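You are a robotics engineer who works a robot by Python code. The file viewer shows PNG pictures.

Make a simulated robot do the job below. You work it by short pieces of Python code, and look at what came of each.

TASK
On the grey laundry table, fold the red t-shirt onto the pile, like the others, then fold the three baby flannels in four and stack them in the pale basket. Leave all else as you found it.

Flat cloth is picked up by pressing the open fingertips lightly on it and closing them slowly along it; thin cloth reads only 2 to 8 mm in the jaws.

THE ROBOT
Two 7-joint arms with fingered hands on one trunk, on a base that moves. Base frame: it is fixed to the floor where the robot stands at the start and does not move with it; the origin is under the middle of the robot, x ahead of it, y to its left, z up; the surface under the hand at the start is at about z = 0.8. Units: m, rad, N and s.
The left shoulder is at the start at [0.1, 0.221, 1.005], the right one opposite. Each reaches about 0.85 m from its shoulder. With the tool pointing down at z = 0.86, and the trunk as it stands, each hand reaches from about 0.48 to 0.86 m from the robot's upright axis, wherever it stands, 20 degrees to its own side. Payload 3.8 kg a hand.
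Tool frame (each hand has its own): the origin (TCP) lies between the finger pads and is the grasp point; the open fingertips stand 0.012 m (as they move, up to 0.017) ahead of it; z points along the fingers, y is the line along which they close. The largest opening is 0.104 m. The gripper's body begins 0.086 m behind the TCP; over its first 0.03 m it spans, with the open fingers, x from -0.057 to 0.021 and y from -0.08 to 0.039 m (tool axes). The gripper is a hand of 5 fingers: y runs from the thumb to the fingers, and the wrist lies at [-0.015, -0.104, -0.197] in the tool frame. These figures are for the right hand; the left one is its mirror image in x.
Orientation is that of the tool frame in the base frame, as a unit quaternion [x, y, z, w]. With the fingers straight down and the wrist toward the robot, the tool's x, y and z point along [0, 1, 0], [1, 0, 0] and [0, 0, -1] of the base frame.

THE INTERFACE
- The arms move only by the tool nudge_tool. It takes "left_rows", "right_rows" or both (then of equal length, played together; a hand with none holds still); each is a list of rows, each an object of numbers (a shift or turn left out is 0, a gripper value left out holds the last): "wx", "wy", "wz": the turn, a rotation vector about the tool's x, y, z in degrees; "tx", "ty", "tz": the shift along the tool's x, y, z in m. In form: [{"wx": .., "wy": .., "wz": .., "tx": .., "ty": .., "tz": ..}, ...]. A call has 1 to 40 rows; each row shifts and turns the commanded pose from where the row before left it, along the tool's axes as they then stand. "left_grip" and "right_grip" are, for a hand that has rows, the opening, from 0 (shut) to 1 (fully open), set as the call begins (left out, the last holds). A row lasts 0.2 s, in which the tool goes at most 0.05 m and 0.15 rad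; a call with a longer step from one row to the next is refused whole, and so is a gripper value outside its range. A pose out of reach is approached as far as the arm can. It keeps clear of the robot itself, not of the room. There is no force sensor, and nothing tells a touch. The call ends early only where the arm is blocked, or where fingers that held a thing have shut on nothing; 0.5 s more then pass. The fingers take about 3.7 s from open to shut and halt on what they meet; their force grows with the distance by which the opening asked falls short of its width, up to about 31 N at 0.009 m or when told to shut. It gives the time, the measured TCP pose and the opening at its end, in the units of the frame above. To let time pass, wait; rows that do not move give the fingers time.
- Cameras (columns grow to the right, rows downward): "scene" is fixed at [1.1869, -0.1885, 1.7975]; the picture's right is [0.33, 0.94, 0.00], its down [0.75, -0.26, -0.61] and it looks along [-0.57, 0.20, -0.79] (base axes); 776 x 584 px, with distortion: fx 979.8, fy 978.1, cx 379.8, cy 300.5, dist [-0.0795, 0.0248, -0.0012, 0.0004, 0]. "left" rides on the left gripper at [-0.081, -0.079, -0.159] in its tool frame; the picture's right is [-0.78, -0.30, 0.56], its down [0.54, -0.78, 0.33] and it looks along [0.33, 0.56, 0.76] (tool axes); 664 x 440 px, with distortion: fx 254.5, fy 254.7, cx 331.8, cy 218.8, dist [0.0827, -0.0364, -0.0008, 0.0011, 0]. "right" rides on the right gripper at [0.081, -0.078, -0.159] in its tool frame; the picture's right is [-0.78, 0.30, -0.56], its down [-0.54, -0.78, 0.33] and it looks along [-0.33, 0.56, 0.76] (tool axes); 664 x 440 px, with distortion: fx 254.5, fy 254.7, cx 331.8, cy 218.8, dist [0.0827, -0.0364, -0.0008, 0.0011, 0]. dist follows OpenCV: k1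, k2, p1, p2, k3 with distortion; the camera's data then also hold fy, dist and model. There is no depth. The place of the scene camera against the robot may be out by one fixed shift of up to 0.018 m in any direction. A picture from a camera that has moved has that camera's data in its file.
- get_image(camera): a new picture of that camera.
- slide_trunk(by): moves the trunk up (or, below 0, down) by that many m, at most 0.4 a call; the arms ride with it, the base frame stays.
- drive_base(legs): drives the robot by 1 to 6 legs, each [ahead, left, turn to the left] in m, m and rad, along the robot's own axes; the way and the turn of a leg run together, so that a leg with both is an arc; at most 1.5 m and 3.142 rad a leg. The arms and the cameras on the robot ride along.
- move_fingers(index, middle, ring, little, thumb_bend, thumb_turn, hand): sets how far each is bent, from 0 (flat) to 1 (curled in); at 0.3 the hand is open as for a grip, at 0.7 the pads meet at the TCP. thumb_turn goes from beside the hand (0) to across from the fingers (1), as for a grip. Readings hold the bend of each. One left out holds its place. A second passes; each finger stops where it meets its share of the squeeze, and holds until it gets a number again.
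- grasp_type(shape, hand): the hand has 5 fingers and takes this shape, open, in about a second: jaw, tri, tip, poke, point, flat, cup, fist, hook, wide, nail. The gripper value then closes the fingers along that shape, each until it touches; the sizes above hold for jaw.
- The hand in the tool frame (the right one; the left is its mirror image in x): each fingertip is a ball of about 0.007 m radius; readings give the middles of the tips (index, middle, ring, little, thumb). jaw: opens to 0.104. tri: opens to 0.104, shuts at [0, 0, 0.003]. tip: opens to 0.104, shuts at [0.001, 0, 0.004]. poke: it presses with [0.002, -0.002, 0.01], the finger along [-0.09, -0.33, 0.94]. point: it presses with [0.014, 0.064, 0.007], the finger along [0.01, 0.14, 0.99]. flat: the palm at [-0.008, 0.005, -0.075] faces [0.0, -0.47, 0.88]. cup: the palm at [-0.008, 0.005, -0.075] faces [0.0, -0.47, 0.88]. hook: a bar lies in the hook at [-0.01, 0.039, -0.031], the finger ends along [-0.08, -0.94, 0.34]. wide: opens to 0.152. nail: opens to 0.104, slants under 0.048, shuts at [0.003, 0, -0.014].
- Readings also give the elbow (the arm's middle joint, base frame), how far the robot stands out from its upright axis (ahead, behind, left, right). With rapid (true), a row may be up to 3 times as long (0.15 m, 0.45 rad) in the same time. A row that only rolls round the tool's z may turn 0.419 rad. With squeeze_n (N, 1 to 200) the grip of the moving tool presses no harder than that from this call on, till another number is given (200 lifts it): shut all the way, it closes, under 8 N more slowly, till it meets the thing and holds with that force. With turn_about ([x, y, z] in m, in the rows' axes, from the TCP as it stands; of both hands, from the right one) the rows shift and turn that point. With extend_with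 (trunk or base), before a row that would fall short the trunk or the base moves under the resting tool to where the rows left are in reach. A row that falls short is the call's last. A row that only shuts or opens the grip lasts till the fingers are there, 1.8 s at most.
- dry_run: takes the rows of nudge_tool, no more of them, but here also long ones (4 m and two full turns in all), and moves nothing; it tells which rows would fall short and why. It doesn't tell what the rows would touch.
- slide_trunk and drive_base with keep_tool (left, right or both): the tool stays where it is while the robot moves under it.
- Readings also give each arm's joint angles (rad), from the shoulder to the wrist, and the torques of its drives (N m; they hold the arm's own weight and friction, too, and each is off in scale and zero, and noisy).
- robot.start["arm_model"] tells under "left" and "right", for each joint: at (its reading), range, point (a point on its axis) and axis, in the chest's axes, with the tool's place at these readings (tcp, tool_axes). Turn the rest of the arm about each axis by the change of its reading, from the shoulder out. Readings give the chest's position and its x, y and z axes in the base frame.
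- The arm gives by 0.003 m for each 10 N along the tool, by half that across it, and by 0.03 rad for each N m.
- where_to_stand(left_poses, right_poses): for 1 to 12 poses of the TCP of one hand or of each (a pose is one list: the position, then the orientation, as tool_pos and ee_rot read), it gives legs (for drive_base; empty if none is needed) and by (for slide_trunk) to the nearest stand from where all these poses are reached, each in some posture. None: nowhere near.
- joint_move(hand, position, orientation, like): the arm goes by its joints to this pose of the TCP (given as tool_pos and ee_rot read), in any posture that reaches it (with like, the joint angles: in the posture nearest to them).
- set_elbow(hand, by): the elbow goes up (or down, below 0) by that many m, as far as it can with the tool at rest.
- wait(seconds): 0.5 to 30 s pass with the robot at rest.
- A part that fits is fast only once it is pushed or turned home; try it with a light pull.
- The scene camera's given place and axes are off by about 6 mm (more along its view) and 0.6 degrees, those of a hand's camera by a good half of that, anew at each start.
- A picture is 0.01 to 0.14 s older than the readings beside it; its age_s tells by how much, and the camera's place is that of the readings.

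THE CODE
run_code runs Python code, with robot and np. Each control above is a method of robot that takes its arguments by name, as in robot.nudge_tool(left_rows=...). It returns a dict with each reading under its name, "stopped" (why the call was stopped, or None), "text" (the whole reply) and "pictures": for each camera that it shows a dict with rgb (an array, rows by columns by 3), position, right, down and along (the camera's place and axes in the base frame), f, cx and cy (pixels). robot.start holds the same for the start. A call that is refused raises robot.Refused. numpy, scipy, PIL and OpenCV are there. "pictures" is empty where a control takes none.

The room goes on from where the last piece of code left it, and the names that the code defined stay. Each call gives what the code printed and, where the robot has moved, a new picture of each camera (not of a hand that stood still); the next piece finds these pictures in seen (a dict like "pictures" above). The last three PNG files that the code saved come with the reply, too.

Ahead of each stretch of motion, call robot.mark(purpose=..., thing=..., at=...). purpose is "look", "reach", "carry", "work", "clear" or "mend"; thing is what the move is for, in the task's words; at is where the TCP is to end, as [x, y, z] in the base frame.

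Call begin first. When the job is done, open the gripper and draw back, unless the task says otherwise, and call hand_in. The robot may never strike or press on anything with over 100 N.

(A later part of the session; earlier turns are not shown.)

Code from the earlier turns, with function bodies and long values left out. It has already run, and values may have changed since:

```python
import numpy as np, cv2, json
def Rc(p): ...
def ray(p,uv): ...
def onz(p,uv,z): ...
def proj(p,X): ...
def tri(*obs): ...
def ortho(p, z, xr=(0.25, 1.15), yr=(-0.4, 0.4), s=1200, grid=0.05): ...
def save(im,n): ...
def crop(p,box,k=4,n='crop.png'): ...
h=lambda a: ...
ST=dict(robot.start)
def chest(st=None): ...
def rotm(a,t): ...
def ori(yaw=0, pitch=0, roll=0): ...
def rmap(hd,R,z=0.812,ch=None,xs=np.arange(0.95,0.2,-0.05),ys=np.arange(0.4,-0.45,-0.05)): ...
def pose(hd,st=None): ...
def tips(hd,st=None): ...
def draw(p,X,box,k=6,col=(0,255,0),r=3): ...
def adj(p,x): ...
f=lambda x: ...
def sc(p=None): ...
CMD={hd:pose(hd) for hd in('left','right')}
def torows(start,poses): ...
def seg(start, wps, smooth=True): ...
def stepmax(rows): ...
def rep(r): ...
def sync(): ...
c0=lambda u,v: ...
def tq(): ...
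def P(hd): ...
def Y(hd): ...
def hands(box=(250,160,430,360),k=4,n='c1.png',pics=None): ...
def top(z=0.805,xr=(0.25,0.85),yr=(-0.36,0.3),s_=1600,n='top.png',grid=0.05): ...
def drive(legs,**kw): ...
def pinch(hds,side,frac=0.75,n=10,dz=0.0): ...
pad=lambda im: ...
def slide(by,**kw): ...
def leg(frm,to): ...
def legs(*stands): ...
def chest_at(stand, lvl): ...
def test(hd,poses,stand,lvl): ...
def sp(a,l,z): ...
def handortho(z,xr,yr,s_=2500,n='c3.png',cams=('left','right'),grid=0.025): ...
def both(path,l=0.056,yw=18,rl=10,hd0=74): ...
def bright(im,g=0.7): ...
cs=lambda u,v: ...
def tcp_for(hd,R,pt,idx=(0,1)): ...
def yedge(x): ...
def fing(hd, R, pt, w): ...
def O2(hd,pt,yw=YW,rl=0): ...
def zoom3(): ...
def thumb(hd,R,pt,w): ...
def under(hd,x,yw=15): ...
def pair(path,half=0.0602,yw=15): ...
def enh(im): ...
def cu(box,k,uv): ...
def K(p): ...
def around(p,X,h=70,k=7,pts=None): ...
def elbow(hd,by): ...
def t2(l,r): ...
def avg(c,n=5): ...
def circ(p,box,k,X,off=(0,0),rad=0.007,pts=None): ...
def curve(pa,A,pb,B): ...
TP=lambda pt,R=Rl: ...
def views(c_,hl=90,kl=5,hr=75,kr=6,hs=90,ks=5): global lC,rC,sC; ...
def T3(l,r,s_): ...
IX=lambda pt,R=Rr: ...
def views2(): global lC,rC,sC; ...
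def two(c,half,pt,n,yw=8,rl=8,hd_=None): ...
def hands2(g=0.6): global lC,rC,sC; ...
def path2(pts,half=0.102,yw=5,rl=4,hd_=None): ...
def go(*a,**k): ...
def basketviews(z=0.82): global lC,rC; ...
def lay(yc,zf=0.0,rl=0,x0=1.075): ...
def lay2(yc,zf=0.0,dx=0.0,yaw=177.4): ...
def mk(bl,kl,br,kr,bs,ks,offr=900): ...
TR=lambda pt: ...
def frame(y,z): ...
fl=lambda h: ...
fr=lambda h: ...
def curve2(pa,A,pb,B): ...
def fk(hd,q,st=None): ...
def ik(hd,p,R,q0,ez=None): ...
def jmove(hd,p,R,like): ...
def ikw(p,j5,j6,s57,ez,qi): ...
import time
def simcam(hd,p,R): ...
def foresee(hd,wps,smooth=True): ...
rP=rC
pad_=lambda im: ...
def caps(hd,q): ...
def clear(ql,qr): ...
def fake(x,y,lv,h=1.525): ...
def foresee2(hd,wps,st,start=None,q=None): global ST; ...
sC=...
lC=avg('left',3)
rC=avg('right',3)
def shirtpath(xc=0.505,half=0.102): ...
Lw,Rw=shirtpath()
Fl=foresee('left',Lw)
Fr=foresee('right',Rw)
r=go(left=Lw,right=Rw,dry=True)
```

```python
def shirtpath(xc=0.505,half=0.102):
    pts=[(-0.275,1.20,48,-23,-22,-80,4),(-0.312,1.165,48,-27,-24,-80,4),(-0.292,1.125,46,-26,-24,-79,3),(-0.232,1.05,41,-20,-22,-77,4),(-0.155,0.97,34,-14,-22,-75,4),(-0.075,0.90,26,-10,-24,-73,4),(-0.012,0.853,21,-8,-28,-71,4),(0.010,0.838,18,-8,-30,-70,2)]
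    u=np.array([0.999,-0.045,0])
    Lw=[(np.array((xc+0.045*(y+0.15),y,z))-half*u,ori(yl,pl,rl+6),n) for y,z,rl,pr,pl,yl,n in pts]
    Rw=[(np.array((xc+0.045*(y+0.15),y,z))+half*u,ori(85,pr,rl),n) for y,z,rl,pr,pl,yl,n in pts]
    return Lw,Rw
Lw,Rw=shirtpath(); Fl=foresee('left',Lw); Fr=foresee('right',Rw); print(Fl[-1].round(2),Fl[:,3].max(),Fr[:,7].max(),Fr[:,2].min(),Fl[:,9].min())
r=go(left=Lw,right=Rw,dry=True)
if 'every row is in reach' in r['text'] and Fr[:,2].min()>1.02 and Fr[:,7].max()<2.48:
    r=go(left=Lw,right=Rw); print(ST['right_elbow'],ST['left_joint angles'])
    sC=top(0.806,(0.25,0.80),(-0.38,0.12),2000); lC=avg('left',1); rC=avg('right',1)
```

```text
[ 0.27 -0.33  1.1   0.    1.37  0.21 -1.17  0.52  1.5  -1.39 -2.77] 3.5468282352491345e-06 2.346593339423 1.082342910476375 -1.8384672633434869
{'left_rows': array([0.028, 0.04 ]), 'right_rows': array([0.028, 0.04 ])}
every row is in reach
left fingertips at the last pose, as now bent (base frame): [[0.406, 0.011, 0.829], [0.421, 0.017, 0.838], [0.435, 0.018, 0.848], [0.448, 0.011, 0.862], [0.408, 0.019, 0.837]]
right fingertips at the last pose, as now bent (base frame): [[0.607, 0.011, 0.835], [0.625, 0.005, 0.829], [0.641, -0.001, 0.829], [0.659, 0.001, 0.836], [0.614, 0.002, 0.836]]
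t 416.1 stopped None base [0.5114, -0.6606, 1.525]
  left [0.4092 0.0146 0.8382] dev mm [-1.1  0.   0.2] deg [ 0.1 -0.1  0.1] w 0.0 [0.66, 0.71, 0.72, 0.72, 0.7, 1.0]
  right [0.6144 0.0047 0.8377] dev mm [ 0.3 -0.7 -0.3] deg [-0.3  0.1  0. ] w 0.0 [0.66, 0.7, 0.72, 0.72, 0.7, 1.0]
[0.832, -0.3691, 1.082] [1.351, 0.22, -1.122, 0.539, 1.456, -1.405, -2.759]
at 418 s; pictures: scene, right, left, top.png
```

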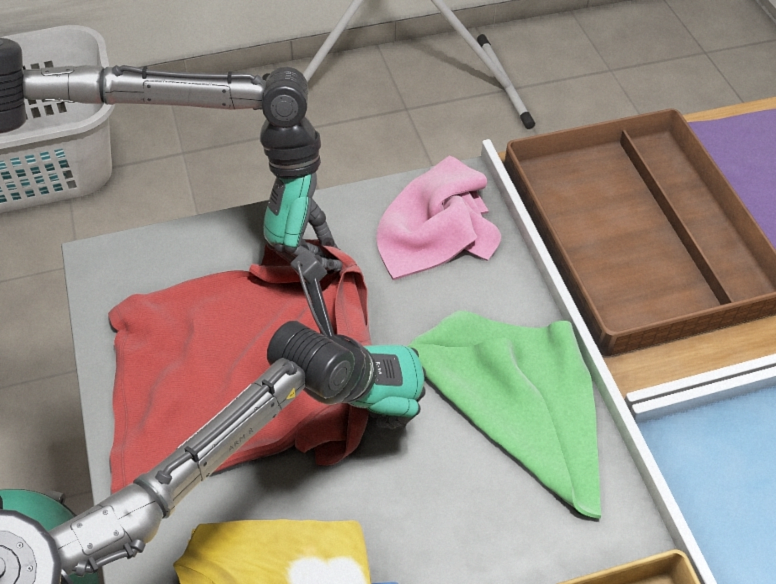

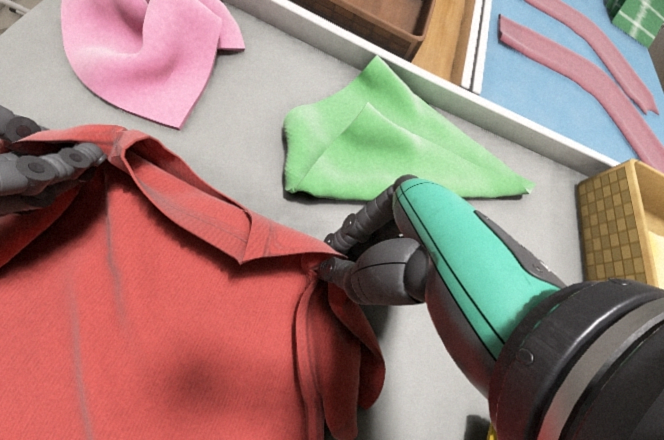

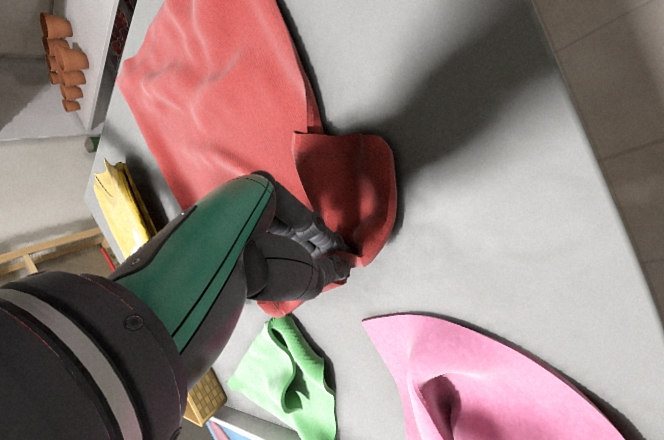

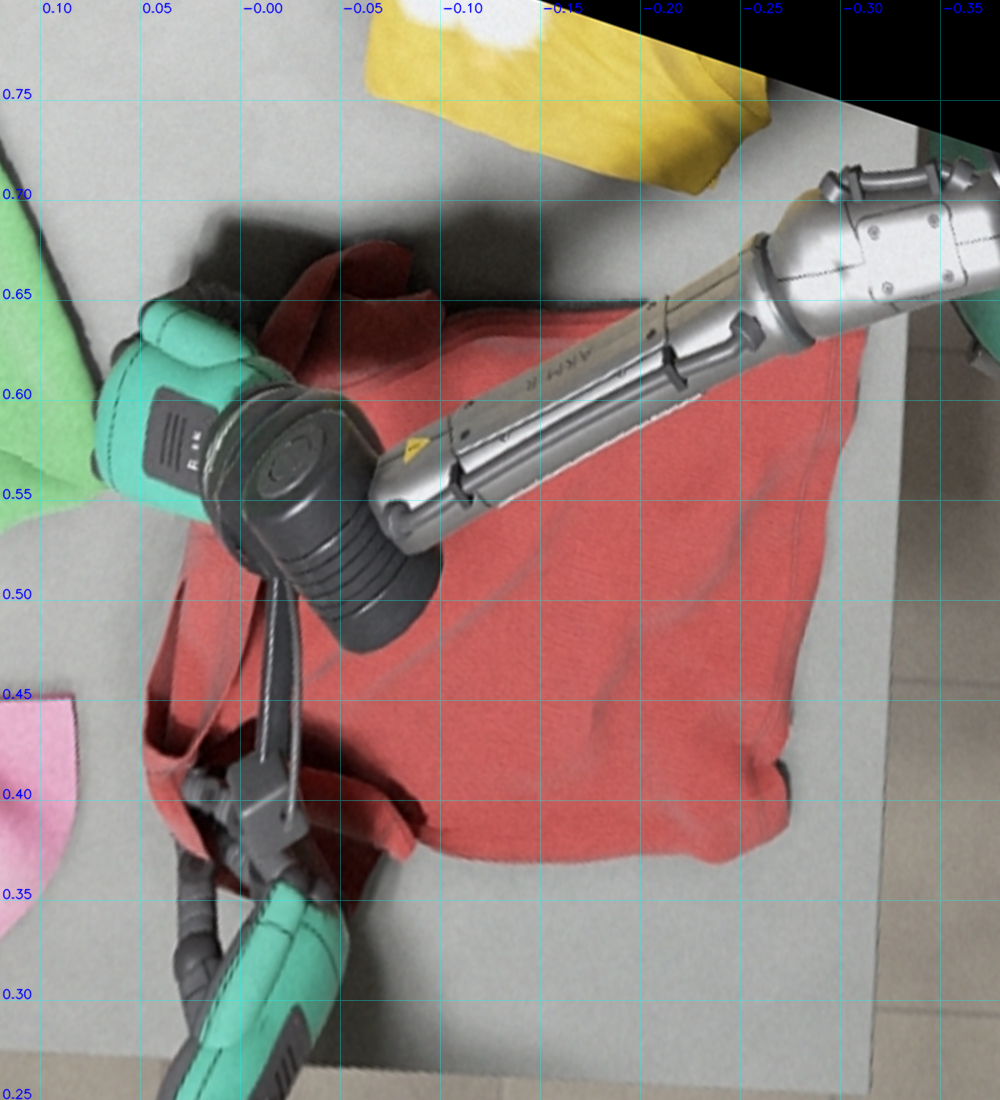

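```python
robot.mark(purpose='mend',thing='red t-shirt, lay it face down',at=[0.405,0.012,0.828])
r=slide(-0.09,keep_tool='both'); print(ST['left_elbow'],ST['right_elbow'],ST['left_joint angles'],ST['right_joint angles'])
Lw=[((0.405,0.012,0.828),ori(-70,-12,20),7)]; Rw=[((0.614,0.030,0.828),ori(87,-32,10),7)]
Fl=foresee('left',Lw); Fr=foresee('right',Rw); print(Fl[-1].round(2),Fr[-1].round(2))
r=go(left=Lw,right=Rw,dry=True)
if 'every row is in reach' in r['text'] and Fr[:,2].min()>0.96 and Fl[:,9].min()>-1.92 and Fl[:,3].max()<0.001:
    r=go(left=Lw,right=Rw); print(ST['right_elbow'],ST['left_joint angles'])
    sC=top(0.806,(0.25,0.80),(-0.38,0.12),2000)
```

```text
t 420.7 stopped None base [0.5114, -0.6606, 1.525]
  left [0.4088 0.0143 0.8391] dev mm [0. 0. 0.] deg [0. 0. 0.] w 0.0 [0.66, 0.71, 0.72, 0.72, 0.7, 1.0]
  right [0.6143 0.0044 0.8393] dev mm [0. 0. 0.] deg [0. 0. 0.] w 0.0 [0.66, 0.7, 0.72, 0.72, 0.7, 1.0]
 chest [0.5168, -0.6278, 1.0893] [[0.0448, 0.9747, -0.2191], [-0.9989, 0.0459, 0.0], [0.0101, 0.2188, 0.9757]] [-0.164, 0.293] [0.72, 0.35, 0.4, 0.42]
[0.2081, -0.3069, 1.0168] [0.8741, -0.3469, 1.0151] [1.508, 0.447, -1.1, 1.018, 1.501, -1.56, -2.475] [1.51, 0.531, -1.274, 1.333, 1.101, -1.108, 0.962]
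[ 0.31 -0.29  1.06  0.05  1.68  0.08 -1.11  0.19  1.57 -1.76 -2.76] [ 0.7  -0.31  1.06  0.09  1.7  -0.07 -1.21  0.19  1.29 -1.34  0.35]
{'left_rows': array([0.002, 0.046]), 'right_rows': array([0.004, 0.064])}
right hand would fall short: row 7 (row 7: the arm is stretched; short by 0.004 m and 0.052 rad; the last pose is in reach with the trunk moved by -0.05 m; with extend_with the robot looks for a place from which the rows are in reach)
left fingertips at the last pose, as now bent (base frame): [[0.403, 0.005, 0.819], [0.418, 0.014, 0.826], [0.431, 0.019, 0.836], [0.443, 0.017, 0.852], [0.405, 0.015, 0.825]]
right fingertips at the last pose, as now bent (base frame): [[0.607, 0.034, 0.82], [0.625, 0.027, 0.819], [0.642, 0.024, 0.823], [0.659, 0.03, 0.83], [0.614, 0.027, 0.826]]
at 422 s; pictures: scene
```

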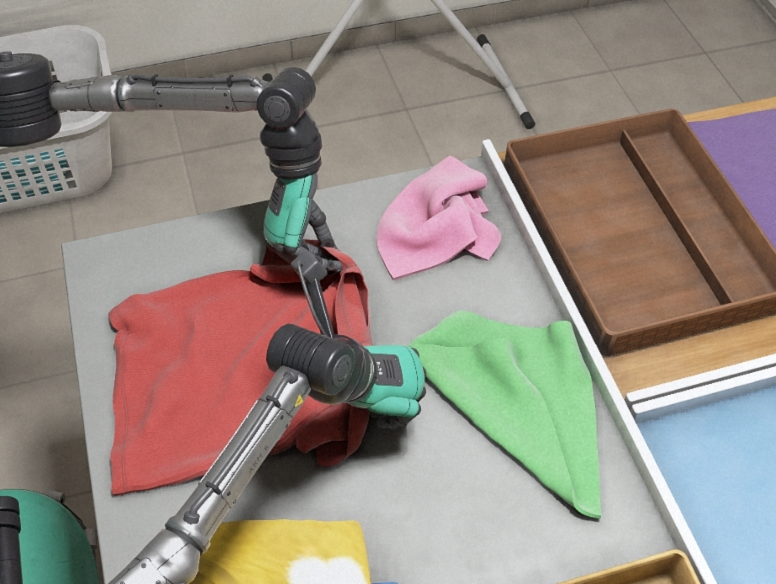

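```python
Lw=[((0.406,0.012,0.829),ori(-70,-24,20),5)]; Rw=[((0.614,0.028,0.828),ori(87,-18,10),5)]
Lw2=[((0.405,0.016,0.829),None,4),((0.392,0.05,0.828),ori(-68,-32,20),5)]; Rw2=[((0.615,0.040,0.828),None,4),((0.630,0.078,0.826),ori(87,2,8),5)]
Fl=foresee('left',Lw+Lw2); Fr=foresee('right',Rw+Rw2); print(Fl[[4,8,-1]].round(2),Fr[[4,8,-1]].round(2))
r=go(left=Lw+Lw2,right=Rw+Rw2,dry=True)
if 'every row is in reach' in r['text'] and Fr[:,2].min()>0.96:
    r=go(left=Lw,right=Rw)
    robot.mark(purpose='clear',thing='red t-shirt, shoulders',at=[0.392,0.05,0.828])
    r=go(left=Lw2,right=Rw2,lg=0.26,rg=0.26); print(ST['right_elbow'],ST['left_joint angles'])
    sC=top(0.806,(0.25,0.80),(-0.38,0.12),2000)
```

```text
[[ 0.24 -0.3   1.02  0.    1.55  0.35 -1.12  0.81  1.52 -1.64 -2.5 ]
 [ 0.24 -0.3   1.03  0.    1.56  0.33 -1.12  0.77  1.52 -1.64 -2.53]
 [ 0.25 -0.29  1.03  0.    1.58  0.32 -1.15  0.72  1.44 -1.53 -2.56]] [[ 0.8  -0.31  1.04  0.    1.61  0.25 -1.29  0.83  1.22 -1.26  0.65]
 [ 0.78 -0.31  1.04  0.    1.62  0.18 -1.29  0.7   1.23 -1.24  0.58]
 [ 0.82 -0.32  1.02  0.    1.57  0.35 -1.36  1.    0.96 -0.96  0.8 ]]
{'left_rows': array([0.01 , 0.029]), 'right_rows': array([0.011, 0.07 ])}
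every row is in reach
left fingertips at the last pose, as now bent (base frame): [[0.389, 0.047, 0.818], [0.405, 0.053, 0.825], [0.419, 0.055, 0.835], [0.433, 0.049, 0.848], [0.392, 0.054, 0.826]]
right fingertips at the last pose, as now bent (base frame): [[0.623, 0.085, 0.821], [0.642, 0.081, 0.818], [0.658, 0.076, 0.82], [0.675, 0.076, 0.831], [0.63, 0.076, 0.822]]
t 424.8 stopped None base [0.5114, -0.6606, 1.525]
  left [0.4064 0.0121 0.8278] dev mm [ 0.4  0.1 -1.2] deg [ 0.1 -0.1 -0.2] w 0.0 [0.66, 0.71, 0.72, 0.72, 0.7, 1.0]
  right [0.6141 0.0277 0.8272] dev mm [ 0.1 -0.3 -0.8] deg [-0.1 -0.1 -0. ] w 0.0 [0.66, 0.7, 0.72, 0.72, 0.7, 1.0]
t 427.9 stopped None base [0.5114, -0.6606, 1.525]
  left [0.3925 0.0501 0.8272] dev mm [ 0.5  0.1 -0.8] deg [-0.  -0.  -0.2] w 0.0225 [0.63, 0.63, 0.67, 0.66, 0.61, 1.0]
  right [0.6305 0.0774 0.8244] dev mm [ 0.5 -0.6 -1.6] deg [ 0.2 -0.   0.1] w 0.0271 [0.6, 0.6, 0.6, 0.6, 0.59, 1.0]
[0.826, -0.3248, 1.02] [1.569, 0.318, -1.129, 0.733, 1.431, -1.536, -2.555]
at 428 s; pictures: scene, right, left, top.png
```

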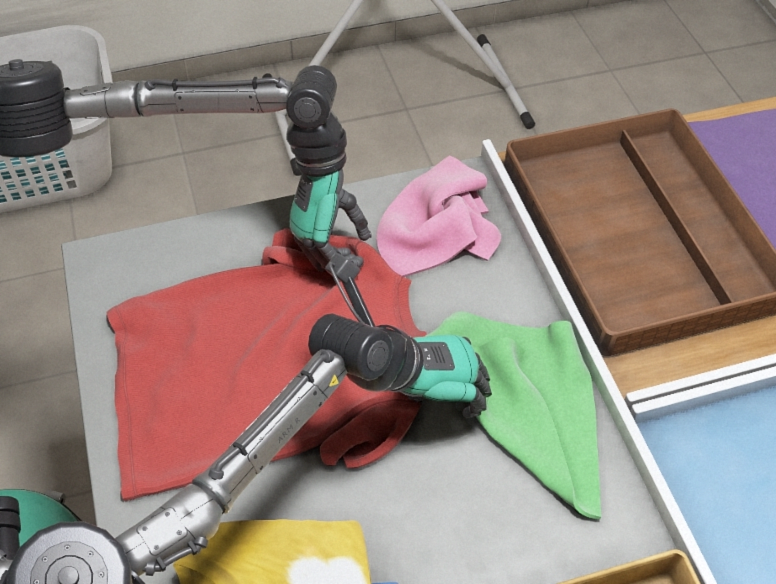

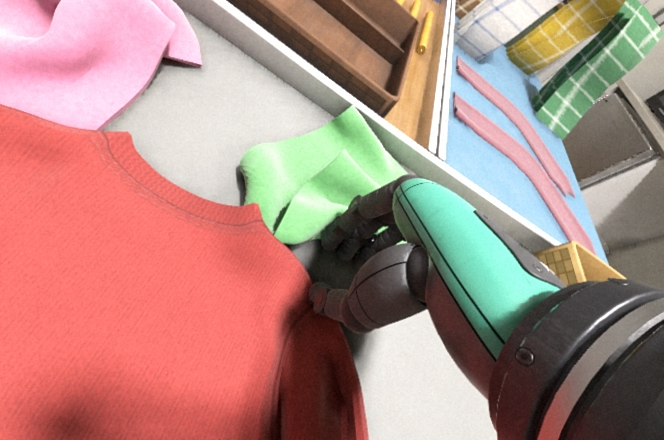

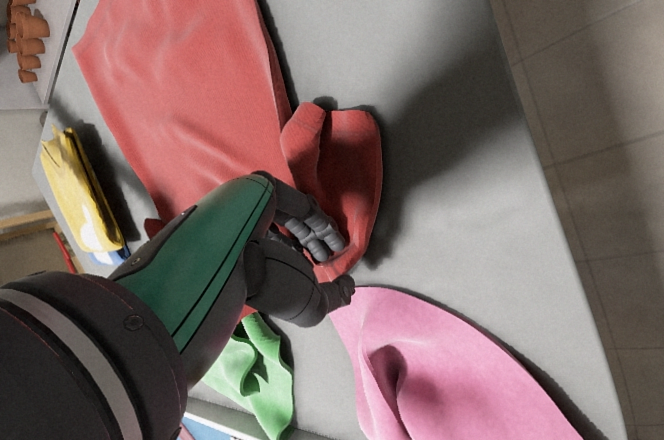

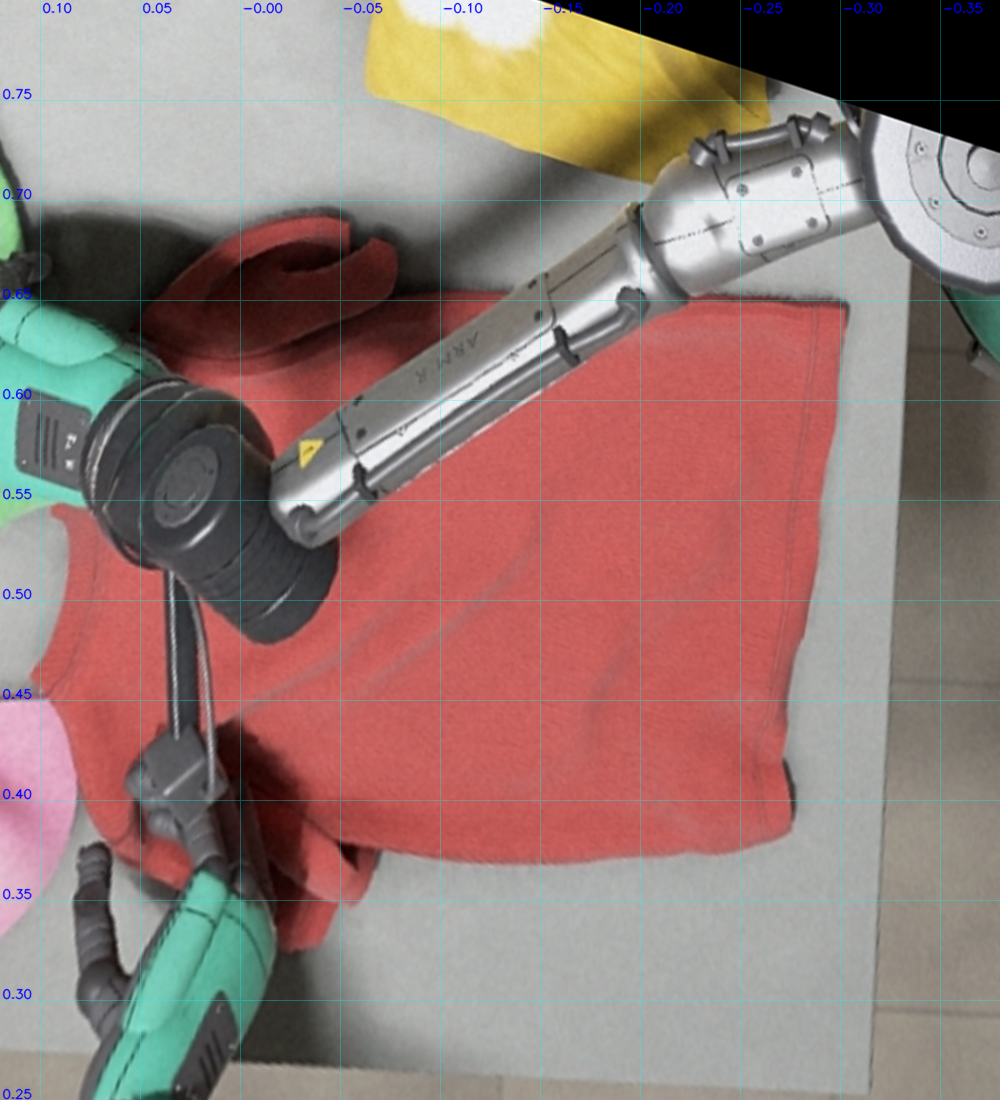

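```python
Lw=[((0.388,0.045,0.865),ori(-62,-28,18),3),((0.36,0.02,0.92),ori(-25,-8,12),6),((0.335,0.0,0.93),ori(10,0,8),6)]
Rw=[((0.635,0.075,0.865),ori(87,2,8),3),((0.71,0.0,0.95),ori(85,0,4),6),((0.79,-0.13,0.96),ori(80,0,0),6)]
Fl=foresee('left',Lw); Fr=foresee('right',Rw); print(Fl[[2,8,-1]].round(2)); print(Fr[[2,8,-1]].round(2))
r=go(left=Lw,right=Rw,dry=True)
if 'every row is in reach' in r['text'] and Fr[:,2].min()>0.97 and Fr[:,9].min()>-1.92 and Fl[:,9].min()>-1.92:
    robot.mark(purpose='clear',thing='red t-shirt',at=[0.335,0.0,0.93])
    r=go(left=Lw,right=Rw); print(ST['right_elbow'],ST['right_joint angles'],ST['left_elbow'],ST['left_joint angles'])
    sC=top(0.806,(0.25,0.80),(-0.38,0.14),2000)
```

```text
[[ 0.25 -0.29  1.05  0.    1.64  0.28 -1.11  0.66  1.45 -1.63 -2.43]
 [ 0.23 -0.29  1.07  0.    1.69  0.35 -0.98  0.61  1.59 -1.71 -1.77]
 [ 0.15 -0.33  1.03  0.    1.5   0.66 -0.87  1.14  1.6  -1.46 -1.02]]
[[ 0.83 -0.32  1.04  0.    1.61  0.38 -1.32  1.06  0.98 -1.04  0.78]
 [ 0.92 -0.37  1.07  0.    1.71  0.7  -1.26  1.49  1.06 -1.32  0.83]
 [ 1.   -0.47  1.08  0.    1.68  1.16 -1.22  2.05  1.11 -1.45  0.98]]
{'left_rows': array([0.013, 0.128]), 'right_rows': array([0.029, 0.019])}
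every row is in reach
left fingertips at the last pose, as now bent (base frame): [[0.353, -0.003, 0.925], [0.35, 0.014, 0.927], [0.343, 0.029, 0.933], [0.342, 0.043, 0.947], [0.319, -0.003, 0.927]]
right fingertips at the last pose, as now bent (base frame): [[0.788, -0.11, 0.955], [0.805, -0.112, 0.955], [0.82, -0.115, 0.959], [0.837, -0.115, 0.971], [0.787, -0.151, 0.956]]
t 431.4 stopped None base [0.5114, -0.6606, 1.525]
  left [0.3358 0.     0.9294] dev mm [ 0.8  0.  -0.6] deg [ 0.1  0.1 -0.2] w 0.025 [0.6, 0.6, 0.6, 0.6, 0.61, 1.0]
  right [ 0.7899 -0.1309  0.9586] dev mm [-0.1 -0.9 -1.4] deg [ 0.3 -0.   0.1] w 0.0271 [0.6, 0.6, 0.6, 0.6, 0.59, 1.0]
[1.0041, -0.4722, 1.0772] [1.714, 1.176, -1.25, 2.058, 1.115, -1.442, 0.984] [0.1471, -0.3318, 1.0269] [1.503, 0.663, -0.876, 1.15, 1.606, -1.459, -1.018]
at 431 s; pictures: scene, right, left, top.png
```

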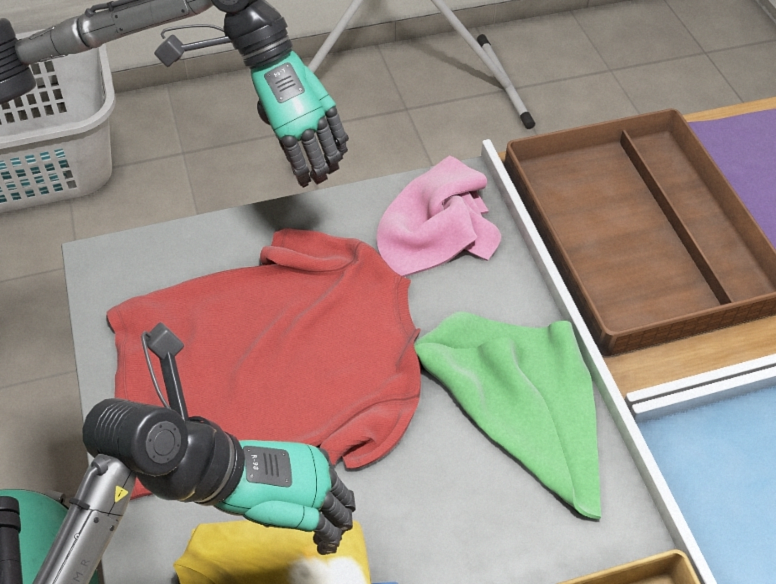

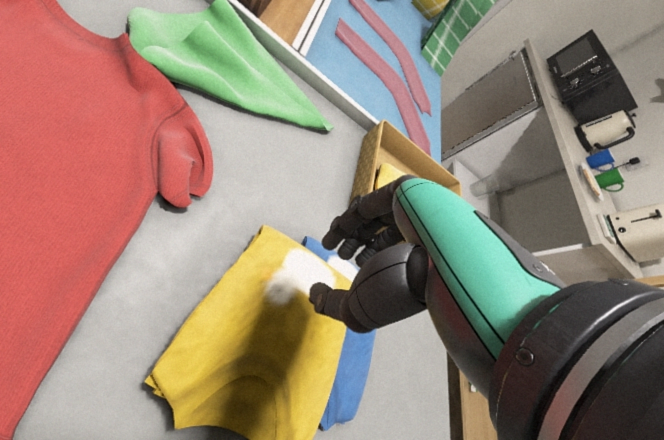

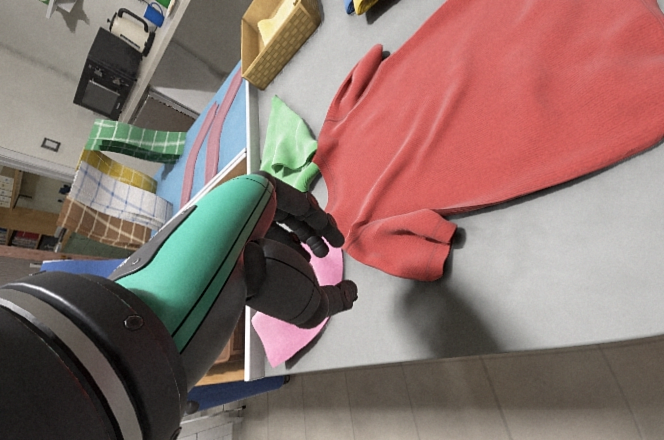

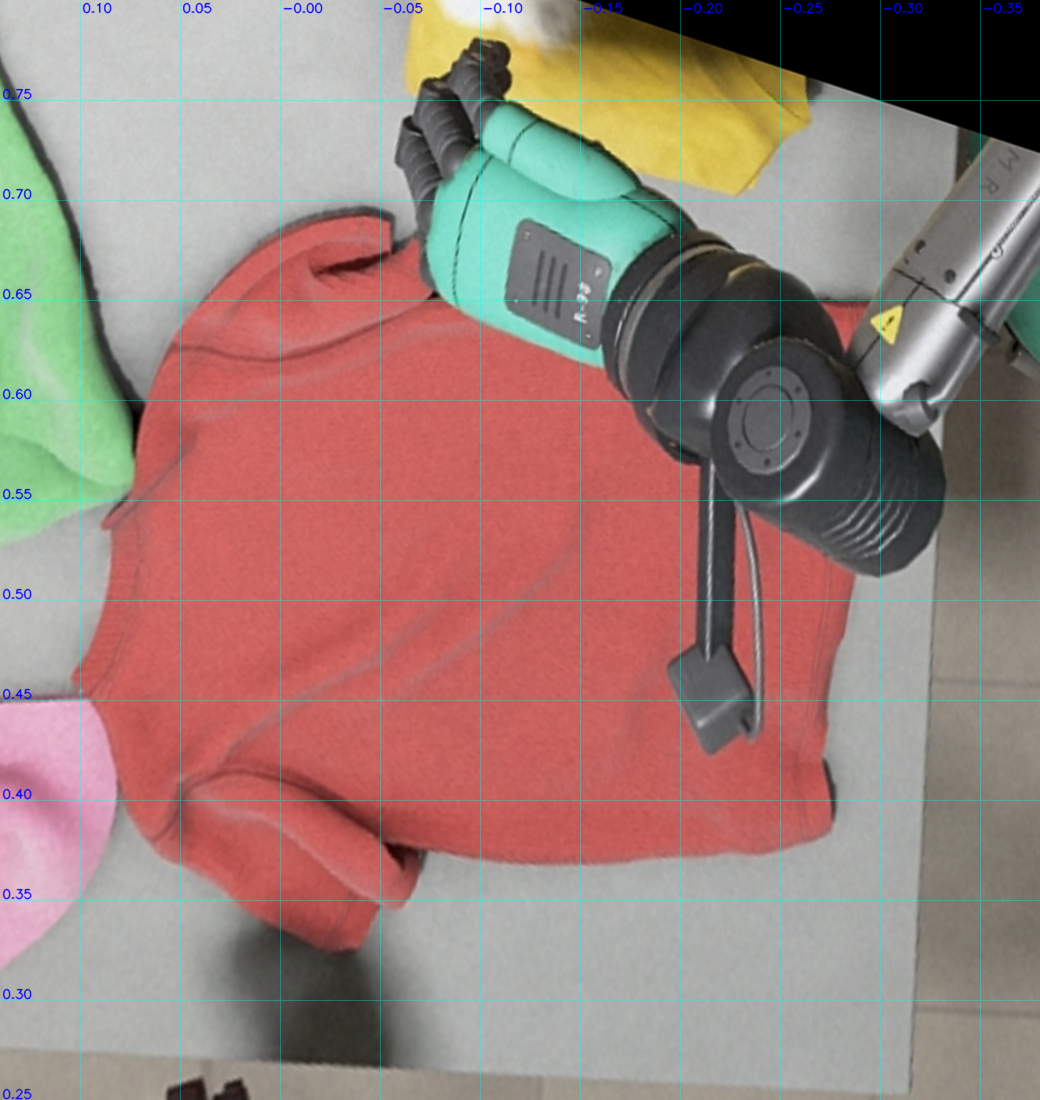

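```python
rC=avg('right',3); lC=avg('left',2)
save(np.hstack([ortho(rC,0.83,(0.68,1.02),(-0.32,-0.02),2400,0.05),ortho(rP,0.83,(0.68,1.02),(-0.32,-0.02),2400,0.05)]),'c3.png')
for n,a,b in(('yel far-left',(263,226),(239,33)),('yel near-left',(145,381),(247,176)),('yel neck L',(175,430),(275,188)),('blue far-left',(305,237),(281,17))):
    print(n,tri((rC,a),(rP,b)))
save(bright(crop(rC,(130,210,400,440),4,None),0.8),'c2.png'); tq()
```

```text
yel far-left (array([ 0.7604, -0.0687,  0.8435]), [0.0012, 0.0012])
yel near-left (array([ 0.7154, -0.2282,  0.8246]), [0.0029, 0.0029])
yel neck L (array([ 0.7696, -0.2781,  0.7286]), [0.0029, 0.0029])
blue far-left (array([ 0.825 , -0.0504,  0.8233]), [0.0001, 0.0001])
    left [16.62, 1.45, 6.17, 3.15, 0.49, 0.65, 0.0] tipz [0.9173 0.9196 0.9264 0.9401 0.9197]
    right [12.23, 0.52, 7.4, -0.57, -0.51, 0.27, -0.1] tipz [0.9485 0.9476 0.9514 0.9638 0.9485]
at 431 s; pictures: c3.png, c2.png
```

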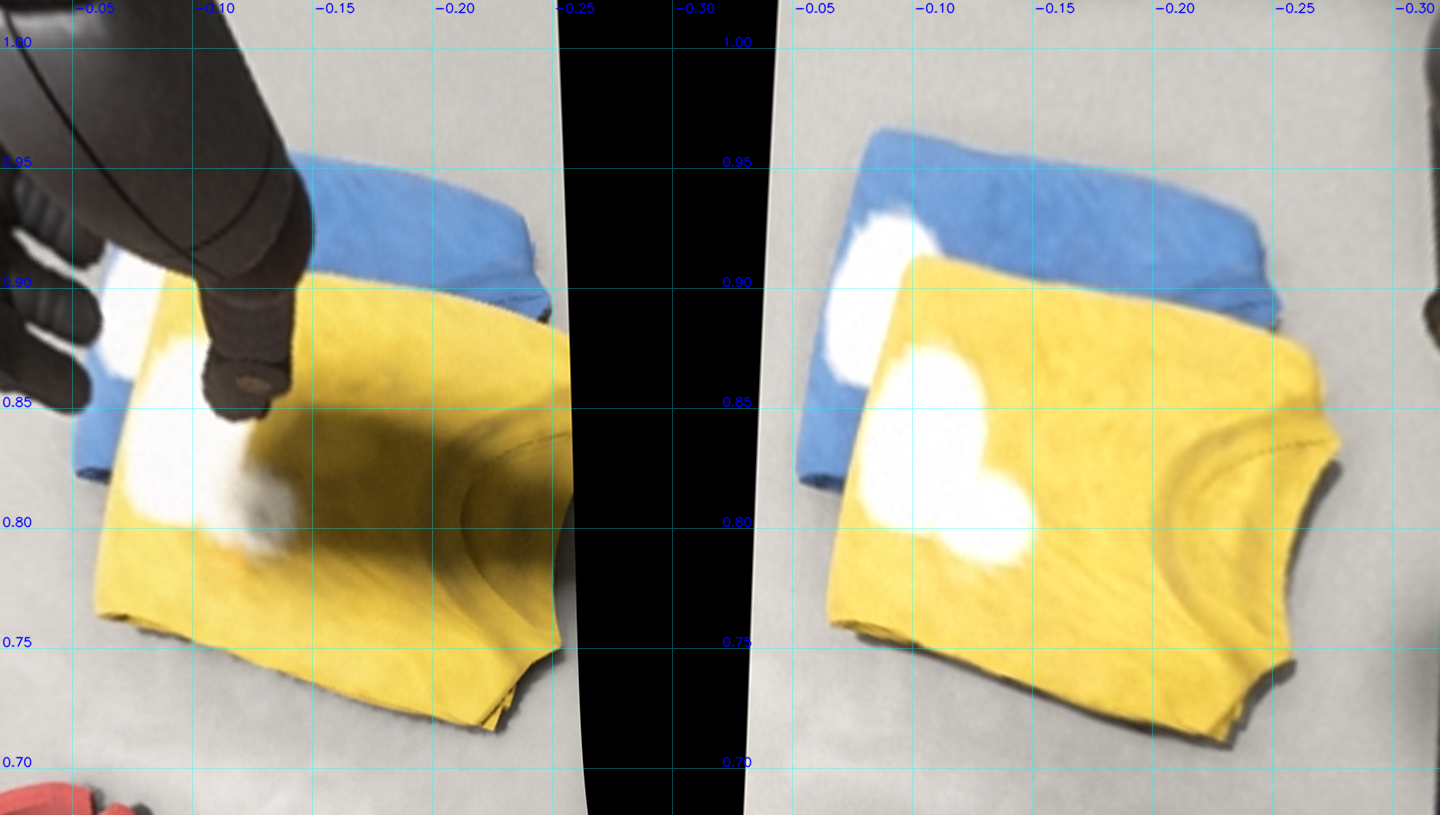

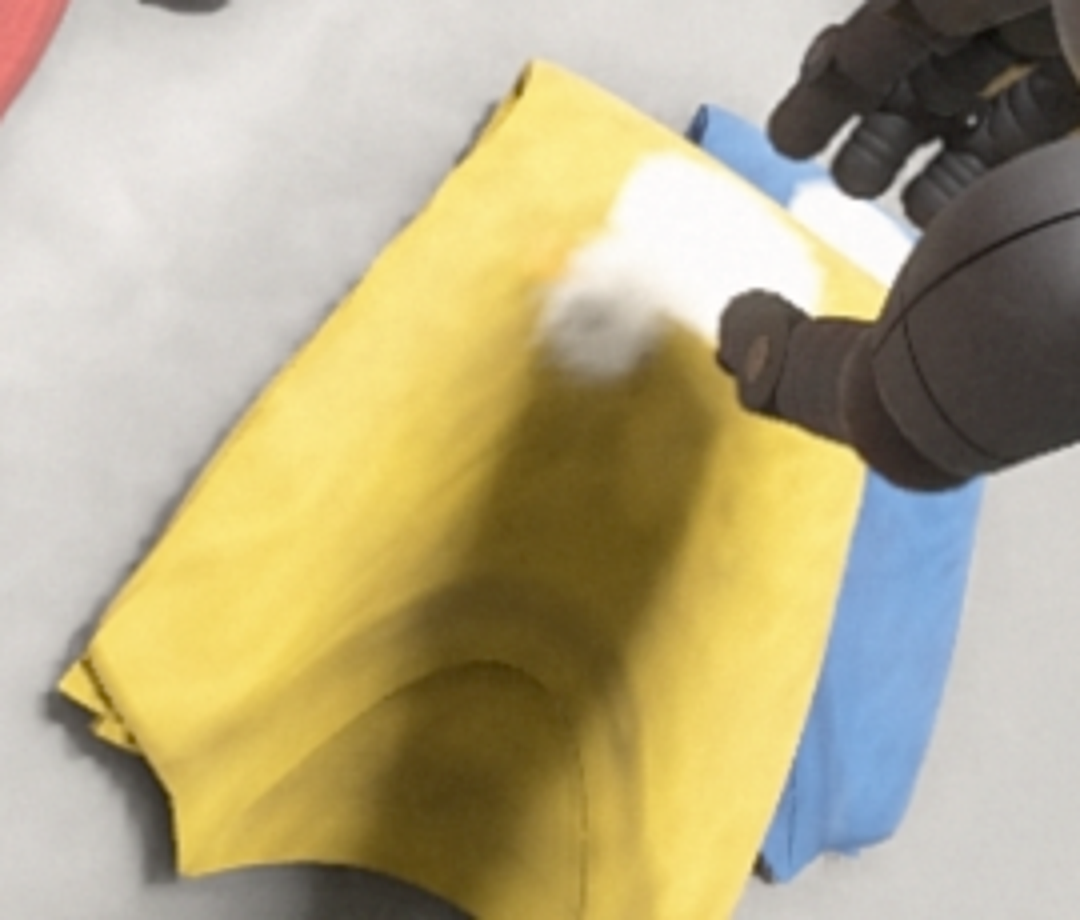

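```python
def pushpose(a,b,zt,gap):
    # a: far point of the edge (ring finger), b: near point (thumb)
    a=np.array(a,float); b=np.array(b,float); d=(a-b)/np.linalg.norm(a-b); n=np.array([d[1],-d[0]])
    R_=ori(0,0,-10); v=R_@np.array([-0.028,0.095,-0.002]); yaw=np.degrees(np.arctan2(d[1],d[0])-np.arctan2(v[1],v[0]))
    R_=ori(yaw,0,-10); t=np.r_[b-n*(0.007+gap),zt]
    return t-R_@np.array([0,-0.047,0.002]),R_
p0,R0_=pushpose((0.752,-0.10),(0.724,-0.195),0.828,0.014); p1,R1_=pushpose((0.752,-0.10),(0.724,-0.195),0.828,0.0); p2,R2_=pushpose((0.787,-0.096),(0.765,-0.191),0.828,0.0)
print(p0,p1,p2)
Rw=[(p0+[0.01,0,0.055],R0_,7),(p0,R0_,5),(p1,R1_,2),(p2,R2_,5)]
Fr=foresee('right',Rw); print(Fr[[6,11,-1]].round(2))
r=go(right=Rw,dry=True)
if 'every row is in reach' in r['text'] and Fr[:,2].min()>0.97 and Fr[:,9].min()>-1.92:
    robot.mark(purpose='mend',thing='yellow t-shirt, back onto the pile',at=[float(v) for v in p2])
    r=go(right=Rw,rg=0.08/0.104); tq(); print(ST['right_elbow'],tips('right').round(3))
    rC=avg('right',2); sC=sc()
    save(np.hstack([ortho(p_,0.835,(0.68,1.02),(-0.32,-0.02),2400,0.05) for p_ in (rC,sC)]),'c3.png')
```

```text
[ 0.7038619  -0.14206175  0.82996962] [ 0.71729077 -0.14601973  0.82996962] [ 0.75541168 -0.14250108  0.82996962]
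[[ 0.97 -0.42  1.06  0.    1.65  0.97 -1.4   2.12  0.88 -1.49  1.05]
 [ 0.97 -0.42  1.04  0.    1.56  0.93 -1.48  2.1   0.75 -1.43  1.12]
 [ 0.99 -0.46  1.04  0.    1.55  1.11 -1.47  2.13  0.79 -1.28  0.97]]
{'right_rows': array([0.019, 0.034])}
every row is in reach
right fingertips at the last pose, as now bent (base frame): [[0.75, -0.123, 0.824], [0.767, -0.121, 0.827], [0.782, -0.12, 0.834], [0.795, -0.118, 0.848], [0.758, -0.164, 0.826]]
t 435.7 stopped None base [0.5114, -0.6606, 1.525]
  left [3.357e-01 1.000e-04 9.289e-01] dev mm [ 0.7  0.1 -1.1] deg [ 0.1  0.1 -0.2] w 0.025 [0.6, 0.6, 0.6, 0.6, 0.61, 1.0]
  right [ 0.7562 -0.1431  0.8291] dev mm [ 0.8 -0.6 -0.9] deg [ 0.2 -0.1 -0.3] w 0.0803 [0.4, 0.39, 0.4, 0.4, 0.39, 0.98]
    left [17.17, 1.54, 6.23, 3.8, 0.59, 0.56, 0.02] tipz [0.9168 0.9191 0.9259 0.9396 0.9192]
    right [12.11, 2.07, 7.6, 0.7, -0.61, 0.1, -0.1] tipz [0.8172 0.8202 0.8282 0.8442 0.8192]
[0.9949, -0.4581, 1.046] [[ 0.749 -0.098  0.824]
 [ 0.766 -0.095  0.827]
 [ 0.782 -0.095  0.835]
 [ 0.793 -0.093  0.851]
 [ 0.759 -0.191  0.826]]
at 436 s; pictures: scene, right, c3.png
```

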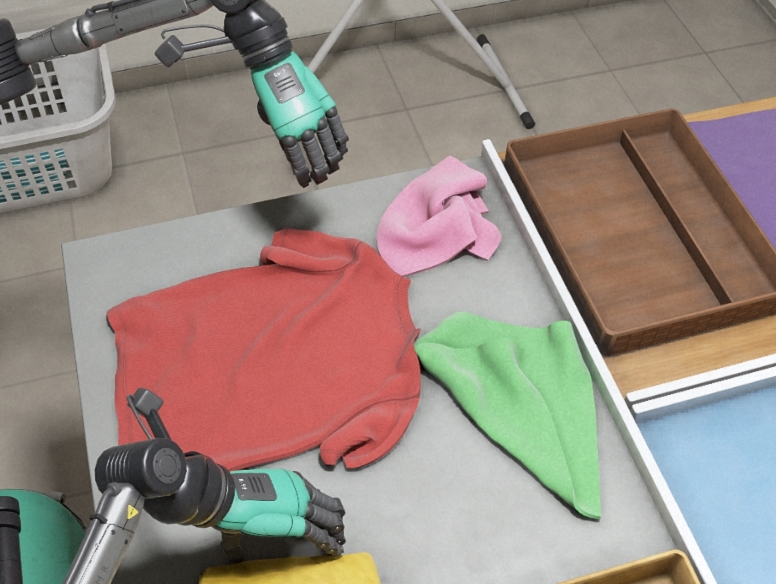

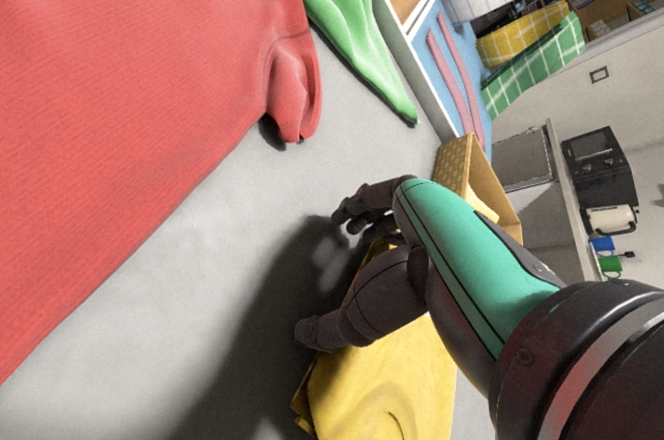

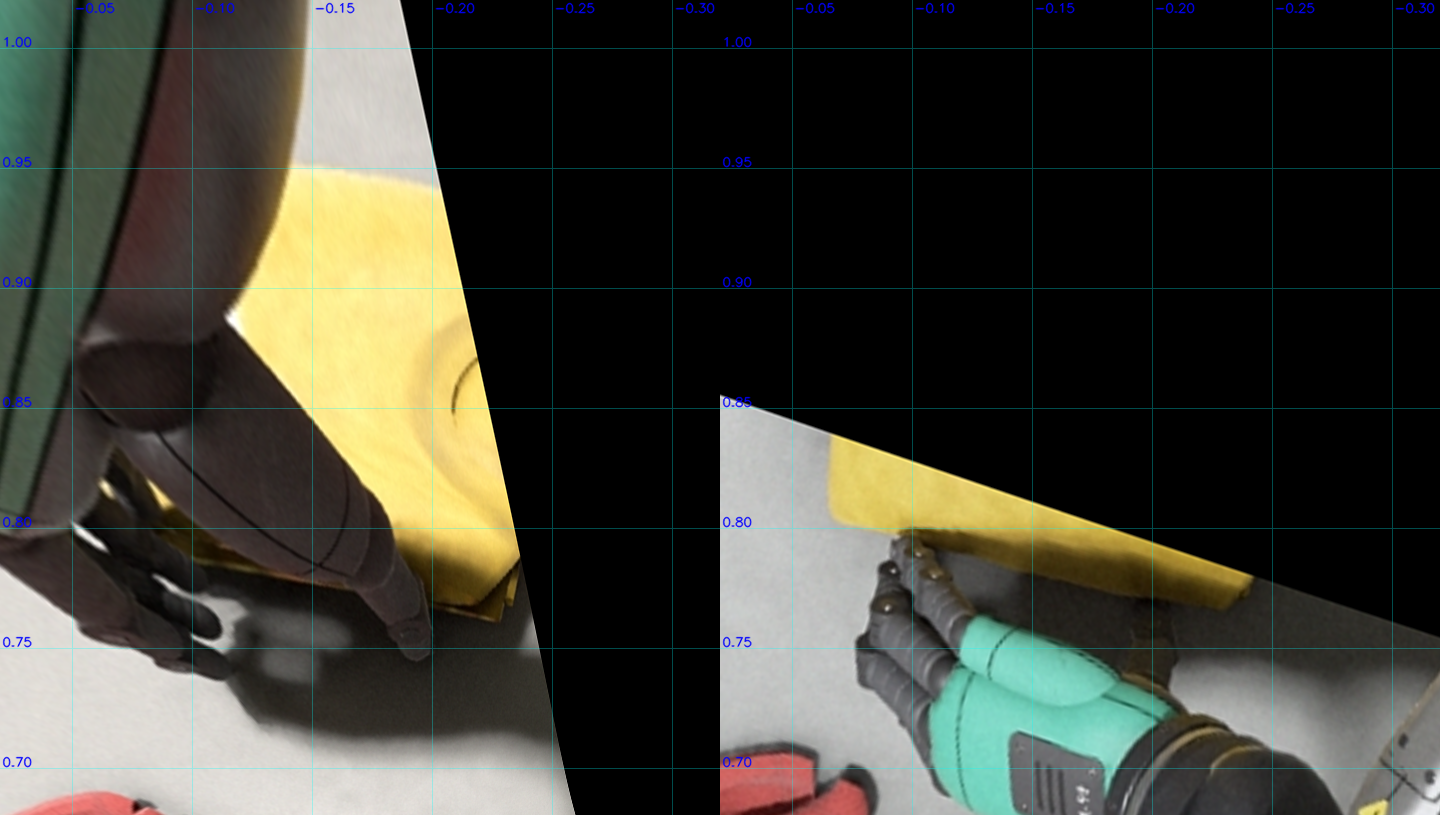

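```python
print('original yellow corner',onz(sc(robot.start['pictures']['scene']),[(366,572),(302,583)],0.835).round(3))
p3,R3_=pushpose((0.809,-0.094),(0.795,-0.19),0.829,0.0)
Rw=[(p3,R3_,5),(p3+[-0.008,0,0.004],None,2),(p3+[-0.02,-0.01,0.07],None,3),((0.745,-0.17,0.96),ori(95,0,0),4)]
Fr=foresee('right',Rw); print(Fr[[4,-1]].round(2))
if Fr[:,2].min()>0.97 and Fr[:,9].min()>-1.92:
    r=go(right=Rw); print(ST['right_elbow'])
    rC=avg('right',2); sC=sc()
    save(np.hstack([ortho(p_,0.835,(0.68,1.02),(-0.32,-0.02),2400,0.05) for p_ in (rC,sC)]),'c3.png')
    print(onz(sC,[(372,572)],0.835))
```

```text
original yellow corner [[ 0.823 -0.076  0.835]
 [ 0.813 -0.142  0.835]]
[[ 1.01 -0.48  1.05  0.    1.57  1.21 -1.48  2.12  0.85 -1.16  0.82]
 [ 1.01 -0.48  1.08  0.    1.76  1.22 -1.28  2.2   1.23 -1.35  0.85]]
t 438.9 stopped None base [0.5114, -0.6606, 1.525]
  left [3.357e-01 3.000e-04 9.290e-01] dev mm [ 0.7  0.3 -1. ] deg [ 0.1  0.1 -0.2] w 0.025 [0.6, 0.6, 0.6, 0.6, 0.61, 1.0]
  right [ 0.7459 -0.1703  0.9595] dev mm [ 0.9 -0.3 -0.5] deg [-0.1 -0.1 -0.1] w 0.0803 [0.4, 0.39, 0.4, 0.4, 0.39, 0.98]
[1.0101, -0.4851, 1.083]
[[ 0.82522211 -0.070279    0.835     ]]
at 439 s; pictures: scene, right, c3.png
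```

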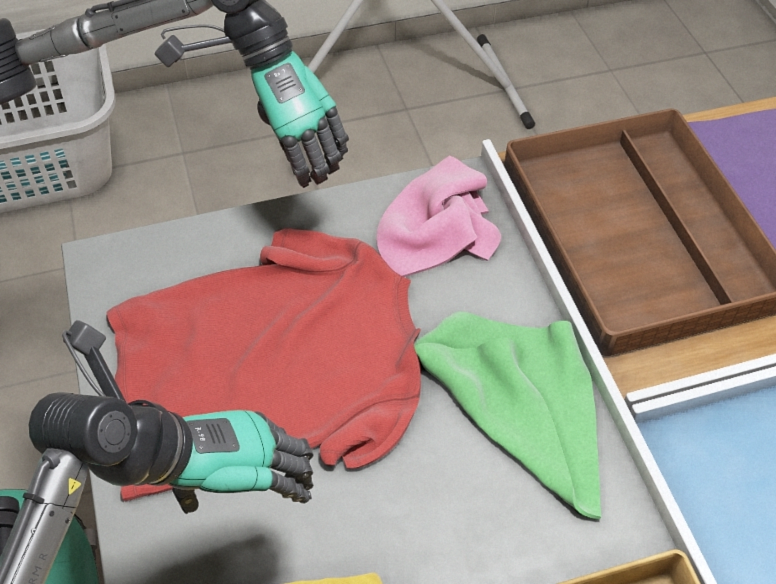

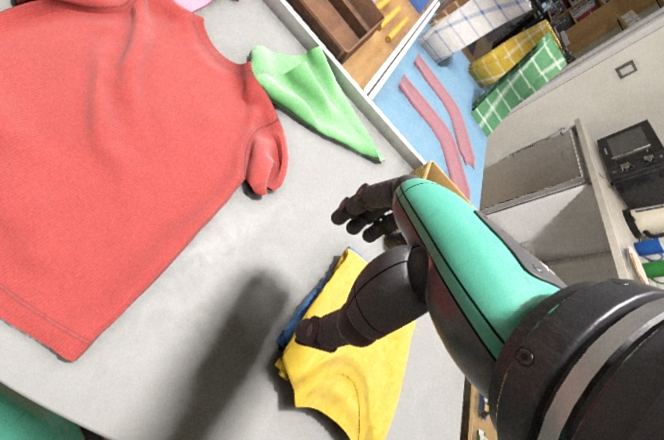

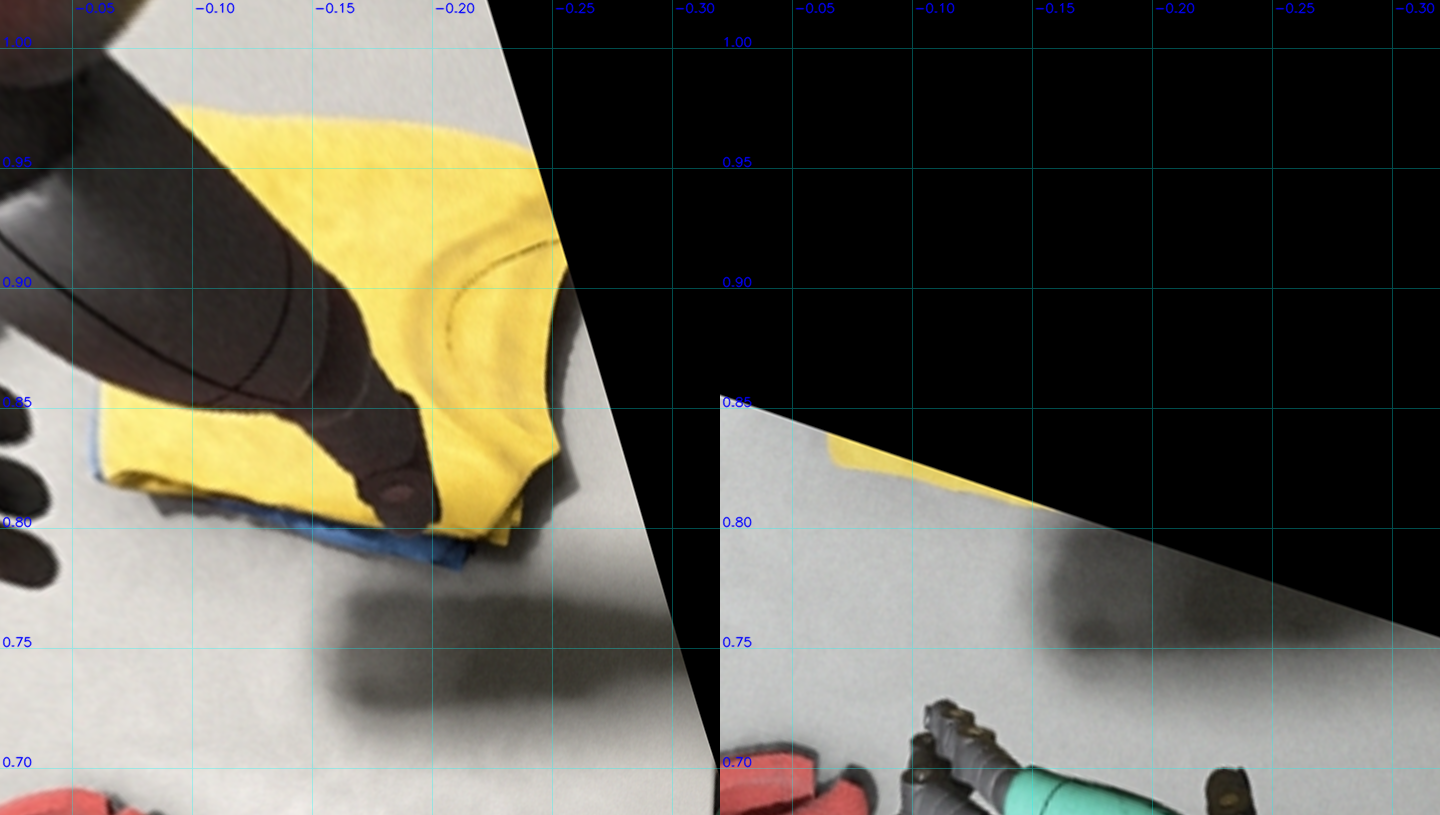

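```python
sC=sc(avg('scene',4)); lC=avg('left',3); rC=avg('right',3)
save(ortho(sC,0.807,(0.28,0.74),(-0.34,0.13),2600,0.025),'top.png')
save(np.hstack([ortho(lC,0.807,(0.28,0.52),(-0.32,0.12),2400,0.025),]),'c2.png')
save(np.hstack([ortho(rC,0.807,(0.45,0.75),(-0.34,0.12),2400,0.025),]),'c3.png')
```

```text
at 439 s; pictures: top.png, c2.png, c3.png
```

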